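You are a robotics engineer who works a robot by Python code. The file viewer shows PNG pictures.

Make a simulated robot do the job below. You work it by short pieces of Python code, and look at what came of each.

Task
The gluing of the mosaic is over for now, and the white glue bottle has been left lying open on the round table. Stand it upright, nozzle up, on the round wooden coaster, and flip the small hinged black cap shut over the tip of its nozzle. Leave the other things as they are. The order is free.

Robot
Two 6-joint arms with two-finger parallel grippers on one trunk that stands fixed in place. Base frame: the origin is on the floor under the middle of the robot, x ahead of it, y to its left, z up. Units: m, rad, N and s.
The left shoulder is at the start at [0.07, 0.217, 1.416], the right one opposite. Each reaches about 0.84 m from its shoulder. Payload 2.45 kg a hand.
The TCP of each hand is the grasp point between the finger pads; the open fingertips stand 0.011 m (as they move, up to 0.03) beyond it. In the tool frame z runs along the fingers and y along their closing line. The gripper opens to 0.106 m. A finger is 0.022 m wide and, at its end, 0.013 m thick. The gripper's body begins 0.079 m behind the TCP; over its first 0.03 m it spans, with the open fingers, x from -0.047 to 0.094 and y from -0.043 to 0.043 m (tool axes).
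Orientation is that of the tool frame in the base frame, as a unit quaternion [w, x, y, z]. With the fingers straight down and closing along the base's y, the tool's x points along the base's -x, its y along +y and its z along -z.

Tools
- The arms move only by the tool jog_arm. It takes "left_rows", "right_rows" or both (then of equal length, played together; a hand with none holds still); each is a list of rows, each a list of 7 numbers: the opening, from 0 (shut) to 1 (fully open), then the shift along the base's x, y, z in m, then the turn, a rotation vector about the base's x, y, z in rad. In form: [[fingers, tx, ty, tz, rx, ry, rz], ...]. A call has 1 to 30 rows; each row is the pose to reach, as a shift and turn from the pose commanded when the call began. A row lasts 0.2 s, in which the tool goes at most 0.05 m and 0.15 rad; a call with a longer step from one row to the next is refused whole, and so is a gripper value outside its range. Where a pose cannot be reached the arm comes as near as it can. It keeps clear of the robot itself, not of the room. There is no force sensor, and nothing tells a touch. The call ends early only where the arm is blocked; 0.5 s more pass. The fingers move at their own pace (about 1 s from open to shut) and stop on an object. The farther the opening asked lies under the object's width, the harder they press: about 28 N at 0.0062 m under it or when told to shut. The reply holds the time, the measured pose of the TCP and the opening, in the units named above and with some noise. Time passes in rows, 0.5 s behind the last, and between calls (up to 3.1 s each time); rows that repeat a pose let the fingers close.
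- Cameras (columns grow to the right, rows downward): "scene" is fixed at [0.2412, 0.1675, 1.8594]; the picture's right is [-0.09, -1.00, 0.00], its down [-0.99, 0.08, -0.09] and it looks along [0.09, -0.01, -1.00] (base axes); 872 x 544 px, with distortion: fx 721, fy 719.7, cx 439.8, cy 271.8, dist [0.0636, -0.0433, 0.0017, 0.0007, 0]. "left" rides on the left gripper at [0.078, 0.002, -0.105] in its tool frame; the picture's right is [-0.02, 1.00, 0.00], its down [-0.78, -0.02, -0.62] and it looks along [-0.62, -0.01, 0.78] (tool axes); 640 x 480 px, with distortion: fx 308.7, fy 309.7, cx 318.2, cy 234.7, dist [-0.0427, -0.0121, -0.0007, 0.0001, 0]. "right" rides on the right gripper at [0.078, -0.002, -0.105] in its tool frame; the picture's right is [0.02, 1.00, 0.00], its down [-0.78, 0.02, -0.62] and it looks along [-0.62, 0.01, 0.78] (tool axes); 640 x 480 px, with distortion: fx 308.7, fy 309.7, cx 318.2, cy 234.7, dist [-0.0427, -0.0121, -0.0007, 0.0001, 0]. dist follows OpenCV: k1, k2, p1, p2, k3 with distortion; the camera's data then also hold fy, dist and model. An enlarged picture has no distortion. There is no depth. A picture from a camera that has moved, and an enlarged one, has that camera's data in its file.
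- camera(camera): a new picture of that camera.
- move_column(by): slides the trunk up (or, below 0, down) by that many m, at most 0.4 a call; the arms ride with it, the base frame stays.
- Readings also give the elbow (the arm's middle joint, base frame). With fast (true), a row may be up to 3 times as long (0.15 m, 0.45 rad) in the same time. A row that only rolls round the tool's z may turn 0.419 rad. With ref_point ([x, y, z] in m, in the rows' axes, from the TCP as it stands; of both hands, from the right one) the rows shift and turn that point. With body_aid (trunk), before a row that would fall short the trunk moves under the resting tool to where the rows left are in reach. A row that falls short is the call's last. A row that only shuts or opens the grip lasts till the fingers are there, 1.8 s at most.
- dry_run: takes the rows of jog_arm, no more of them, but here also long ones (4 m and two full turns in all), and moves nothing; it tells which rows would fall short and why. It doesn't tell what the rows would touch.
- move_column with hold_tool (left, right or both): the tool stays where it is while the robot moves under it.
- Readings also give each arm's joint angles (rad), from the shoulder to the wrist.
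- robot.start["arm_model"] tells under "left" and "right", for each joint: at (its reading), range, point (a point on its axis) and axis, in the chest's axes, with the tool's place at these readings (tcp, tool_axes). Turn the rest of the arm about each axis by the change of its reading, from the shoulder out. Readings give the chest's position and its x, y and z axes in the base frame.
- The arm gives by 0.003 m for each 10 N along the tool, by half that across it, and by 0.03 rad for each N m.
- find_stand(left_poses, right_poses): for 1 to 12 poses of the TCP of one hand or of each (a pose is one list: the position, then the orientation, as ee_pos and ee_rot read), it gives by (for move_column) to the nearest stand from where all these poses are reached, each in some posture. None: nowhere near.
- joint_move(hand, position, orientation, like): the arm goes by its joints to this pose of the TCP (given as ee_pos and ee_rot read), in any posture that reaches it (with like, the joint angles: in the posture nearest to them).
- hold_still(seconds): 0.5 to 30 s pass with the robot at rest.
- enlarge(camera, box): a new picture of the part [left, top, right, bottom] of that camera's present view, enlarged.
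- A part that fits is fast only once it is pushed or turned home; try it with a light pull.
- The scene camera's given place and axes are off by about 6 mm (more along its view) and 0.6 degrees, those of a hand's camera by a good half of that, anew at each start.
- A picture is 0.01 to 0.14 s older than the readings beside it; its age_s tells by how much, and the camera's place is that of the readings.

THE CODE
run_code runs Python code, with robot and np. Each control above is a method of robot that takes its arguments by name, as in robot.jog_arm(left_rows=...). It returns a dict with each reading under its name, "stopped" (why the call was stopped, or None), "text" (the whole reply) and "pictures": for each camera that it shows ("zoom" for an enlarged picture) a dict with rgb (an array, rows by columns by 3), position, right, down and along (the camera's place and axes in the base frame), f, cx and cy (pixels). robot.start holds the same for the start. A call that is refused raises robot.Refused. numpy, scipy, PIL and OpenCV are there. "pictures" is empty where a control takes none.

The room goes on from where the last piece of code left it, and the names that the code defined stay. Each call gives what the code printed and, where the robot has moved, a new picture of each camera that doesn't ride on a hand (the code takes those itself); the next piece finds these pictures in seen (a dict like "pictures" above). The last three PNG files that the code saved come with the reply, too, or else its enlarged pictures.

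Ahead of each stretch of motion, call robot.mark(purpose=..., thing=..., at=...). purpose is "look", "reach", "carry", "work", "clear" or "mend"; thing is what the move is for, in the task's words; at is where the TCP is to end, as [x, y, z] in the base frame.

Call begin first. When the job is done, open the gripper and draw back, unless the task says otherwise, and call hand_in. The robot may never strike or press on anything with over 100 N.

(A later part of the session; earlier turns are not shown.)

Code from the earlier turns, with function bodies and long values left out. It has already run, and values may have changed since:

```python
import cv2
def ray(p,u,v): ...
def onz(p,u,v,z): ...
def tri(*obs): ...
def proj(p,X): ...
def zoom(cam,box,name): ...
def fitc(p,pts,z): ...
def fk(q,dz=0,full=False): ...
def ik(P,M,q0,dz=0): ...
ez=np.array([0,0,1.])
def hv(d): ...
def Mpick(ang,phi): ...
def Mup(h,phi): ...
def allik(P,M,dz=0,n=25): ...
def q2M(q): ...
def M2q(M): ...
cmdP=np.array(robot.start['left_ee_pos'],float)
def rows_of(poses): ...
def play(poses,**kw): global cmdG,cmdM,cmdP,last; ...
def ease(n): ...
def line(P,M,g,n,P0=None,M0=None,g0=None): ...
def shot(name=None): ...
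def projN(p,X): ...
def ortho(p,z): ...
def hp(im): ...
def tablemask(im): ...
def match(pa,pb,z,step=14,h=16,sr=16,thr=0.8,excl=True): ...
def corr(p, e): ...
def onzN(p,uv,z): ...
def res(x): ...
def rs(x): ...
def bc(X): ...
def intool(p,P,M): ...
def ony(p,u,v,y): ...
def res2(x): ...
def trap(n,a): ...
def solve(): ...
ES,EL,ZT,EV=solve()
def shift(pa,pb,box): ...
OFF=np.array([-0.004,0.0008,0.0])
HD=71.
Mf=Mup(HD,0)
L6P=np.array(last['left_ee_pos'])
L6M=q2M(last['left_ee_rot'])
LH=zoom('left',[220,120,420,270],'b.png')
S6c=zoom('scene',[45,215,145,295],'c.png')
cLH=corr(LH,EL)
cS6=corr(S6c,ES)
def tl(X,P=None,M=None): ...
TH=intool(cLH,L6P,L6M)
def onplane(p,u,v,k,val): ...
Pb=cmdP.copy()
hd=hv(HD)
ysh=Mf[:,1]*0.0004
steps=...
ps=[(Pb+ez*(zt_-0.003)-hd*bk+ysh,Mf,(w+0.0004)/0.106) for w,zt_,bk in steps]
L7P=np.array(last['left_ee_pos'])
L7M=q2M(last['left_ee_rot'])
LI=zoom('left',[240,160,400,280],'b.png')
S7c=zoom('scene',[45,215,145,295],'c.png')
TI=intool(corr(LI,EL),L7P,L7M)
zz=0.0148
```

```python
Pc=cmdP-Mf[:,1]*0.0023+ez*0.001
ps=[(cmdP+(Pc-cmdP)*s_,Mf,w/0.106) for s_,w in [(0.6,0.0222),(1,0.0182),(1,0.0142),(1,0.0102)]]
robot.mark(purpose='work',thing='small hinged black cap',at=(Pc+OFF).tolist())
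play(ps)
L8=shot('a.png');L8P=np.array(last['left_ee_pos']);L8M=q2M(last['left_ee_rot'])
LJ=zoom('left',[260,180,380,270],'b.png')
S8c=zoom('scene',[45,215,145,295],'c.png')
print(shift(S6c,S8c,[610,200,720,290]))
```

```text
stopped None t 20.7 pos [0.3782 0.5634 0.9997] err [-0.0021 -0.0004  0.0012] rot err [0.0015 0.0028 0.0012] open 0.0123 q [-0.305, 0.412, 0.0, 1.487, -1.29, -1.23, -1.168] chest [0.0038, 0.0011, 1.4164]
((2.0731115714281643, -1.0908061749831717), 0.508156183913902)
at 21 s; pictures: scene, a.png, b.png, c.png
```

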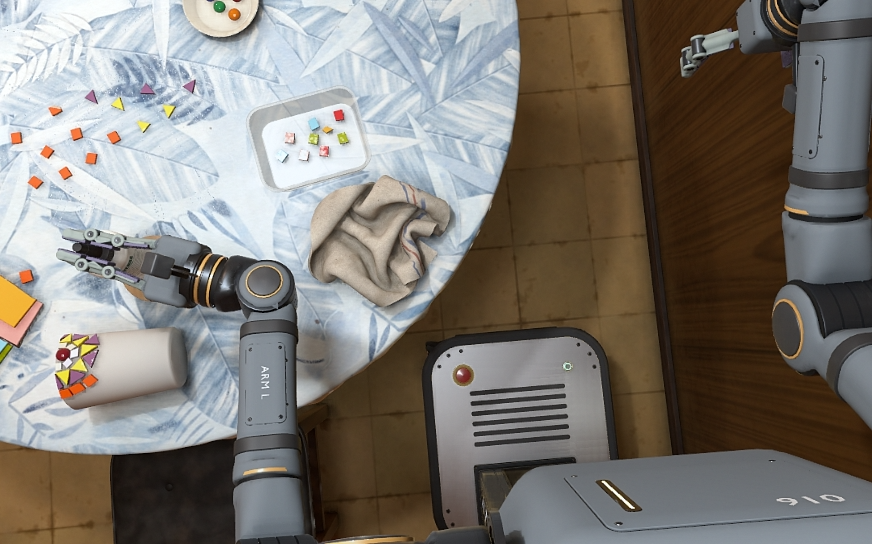

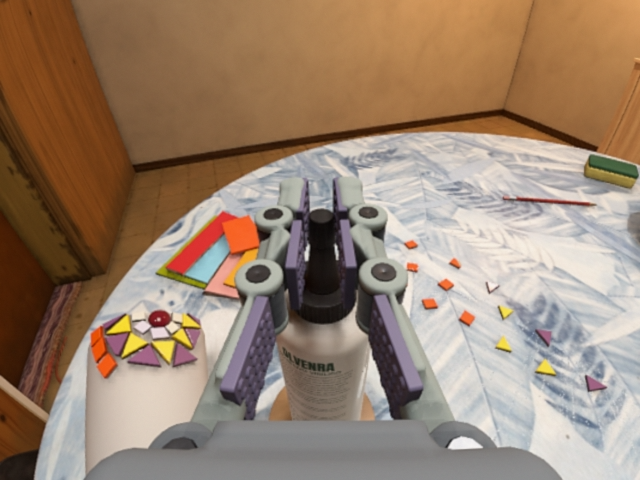

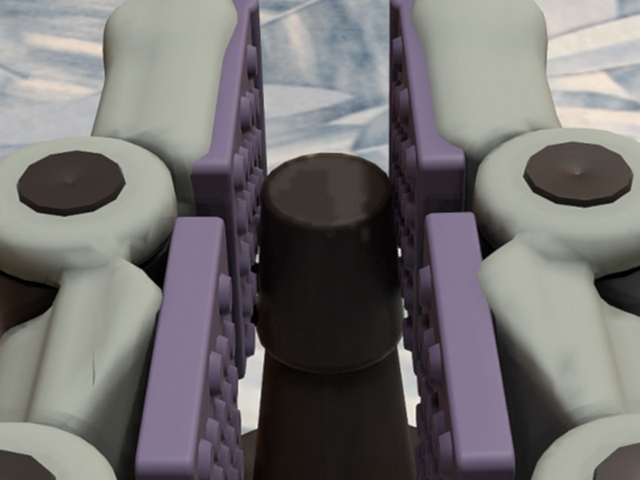

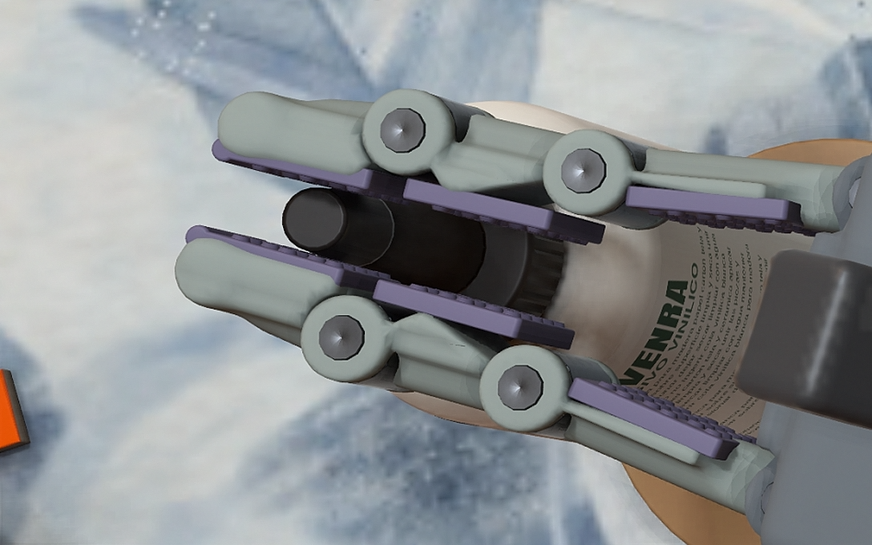

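```python
Pr=cmdP+ez*0.016
robot.mark(purpose='clear',thing='small hinged black cap',at=(Pr+OFF).tolist())
g=0.030/0.106
play([(cmdP,Mf,g)]+line(Pr,Mf,g,3,g0=g))
L9=shot('a.png');L9P=np.array(last['left_ee_pos']);L9M=q2M(last['left_ee_rot'])
LK=zoom('left',[266,220,374,301],'b.png')
S9c=zoom('scene',[45,215,145,295],'c.png')
print(shift(S6c,S9c,[610,200,720,290]))
```

```text
stopped None t 22.9 pos [0.3782 0.5645 1.0152] err [-0.0021  0.0007  0.0007] rot err [-0.0002  0.0051 -0.0028] open 0.0302 q [-0.332, 0.44, 0.0, 1.559, -1.246, -1.253, -1.211] chest [0.004, 0.0014, 1.4164]
((0.11382599247593816, 0.10954795453694288), 0.9195469531306514)
at 23 s; pictures: scene, a.png, b.png, c.png
```

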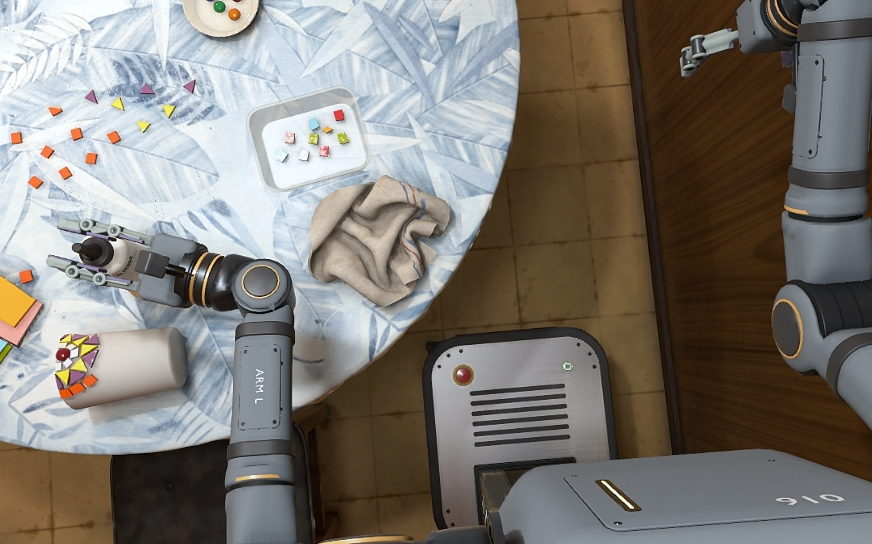

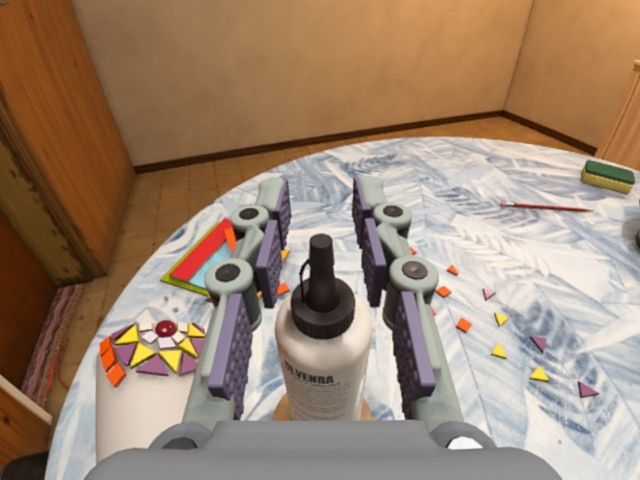

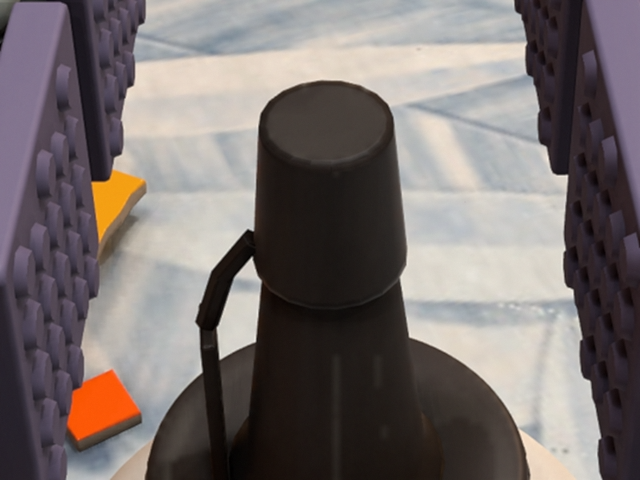

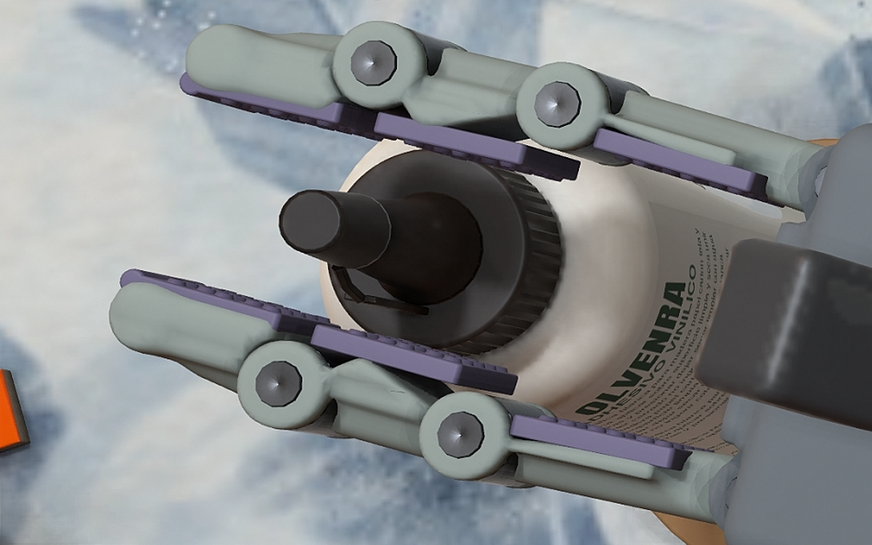

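```python
g_=cv2.cvtColor(LK['rgb'],cv2.COLOR_RGB2GRAY).astype(float)
def edges(v):
    row=g_[v-2:v+3].mean(0);out=[]
    for d in (-1,1):
        u=330
        while row[u]<115:u+=d
        out.append(u-d*(row[u]-115)/(row[u]-row[u-d]))
    return out
TK=intool(corr(LK,EL),L9P,L9M)
for v in list(range(130,225,15))+[262,290,300,310,320,330]:
    a,b=edges(v);print(v,round(a,1),round(b,1),round((a+b)/2,1),onplane(TK,(a+b)/2,v,2,0.0148))
LL=zoom('left',[260,225,384,425],'a.png')
TL=intool(corr(LL,EL),L9P,L9M)
g2=cv2.cvtColor(LL['rgb'],cv2.COLOR_RGB2GRAY).astype(float)
print(onplane(TK,338,472,2,0.0148))
```

```text
130 258.0 393.8 325.9 [-0.0189 -0.0007  0.0148]
145 257.3 395.3 326.3 [-0.0205 -0.0007  0.0148]
160 256.8 396.9 326.9 [-0.0222 -0.0007  0.0148]
175 256.0 398.5 327.3 [-0.0239 -0.0007  0.0148]
190 255.6 400.0 327.8 [-0.0256 -0.0007  0.0148]
205 254.9 401.5 328.2 [-0.0273 -0.0007  0.0148]
220 254.3 403.2 328.7 [-0.0291 -0.0007  0.0148]
262 253.4 405.3 329.4 [-0.0341 -0.0007  0.0148]
290 260.3 401.0 330.7 [-0.0376 -0.0006  0.0148]
300 259.5 402.6 331.1 [-0.0388 -0.0006  0.0148]
310 258.5 404.3 331.4 [-0.0401 -0.0006  0.0148]
320 257.6 405.7 331.6 [-0.0414 -0.0006  0.0148]
330 256.6 407.3 331.9 [-0.0427 -0.0006  0.0148]
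[-0.0626 -0.0003  0.0148]
at 23 s; pictures: a.png
```

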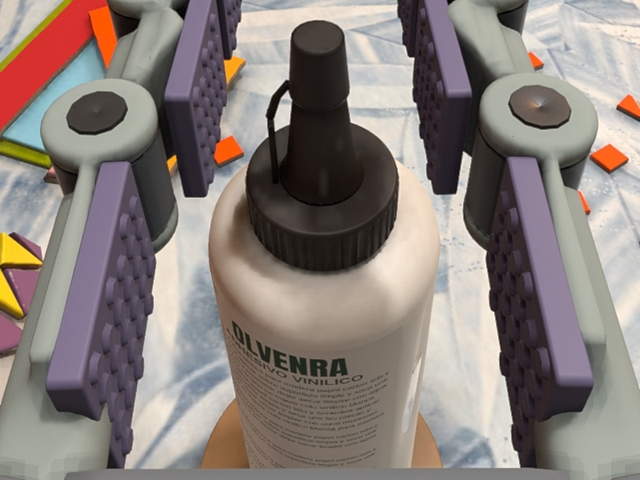

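```python
Pw=cmdP-hd*0.10+ez*0.06
robot.mark(purpose='clear',thing='white glue bottle',at=(Pw+OFF).tolist())
play(line(Pw,Mf,1.0,7))
L10=shot('a.png')
LM=zoom('left',[250,190,390,400],'b.png')
S10=zoom('scene',[45,205,205,315],'c.png')
```

```text
stopped None t 24.8 pos [0.3448 0.4693 1.0743] err [-0.003   0.0001 -0.0002] rot err [ 0.0018  0.0048 -0.0071] open 0.1061 q [-0.504, 0.232, 0.0, 1.951, -1.401, -1.325, -1.438] chest [0.0023, 0.0008, 1.4153]
at 25 s; pictures: scene, a.png, b.png, c.png
```

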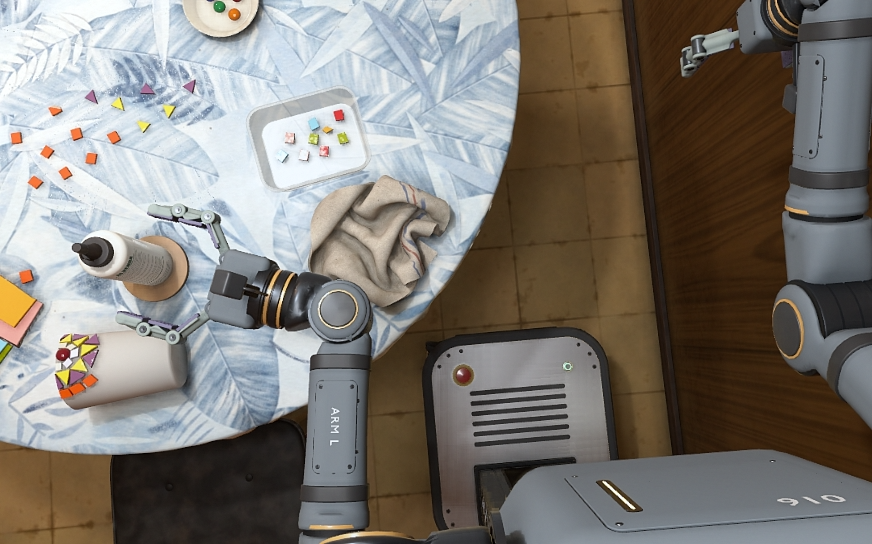

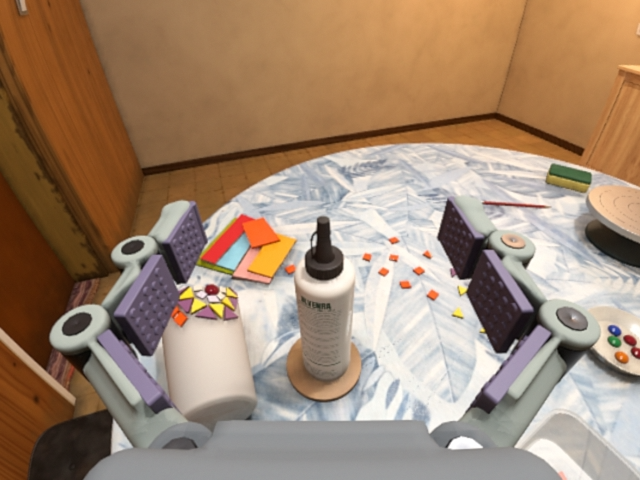

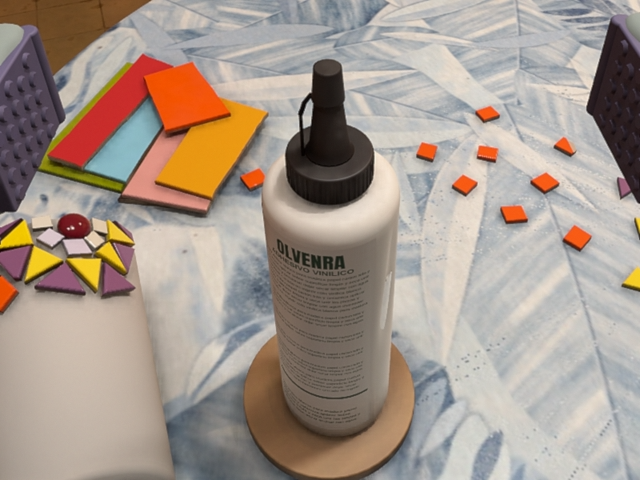

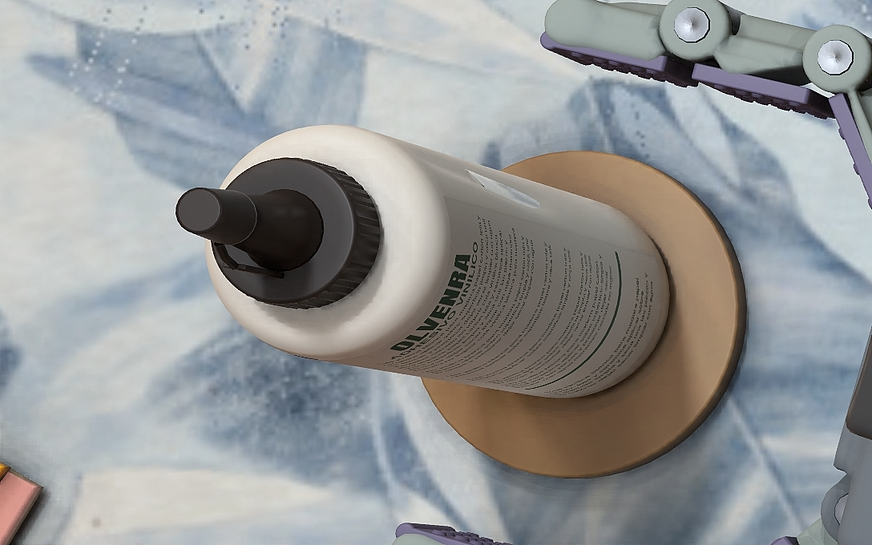

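Request:
hand_in()

```text
Handed in.
```

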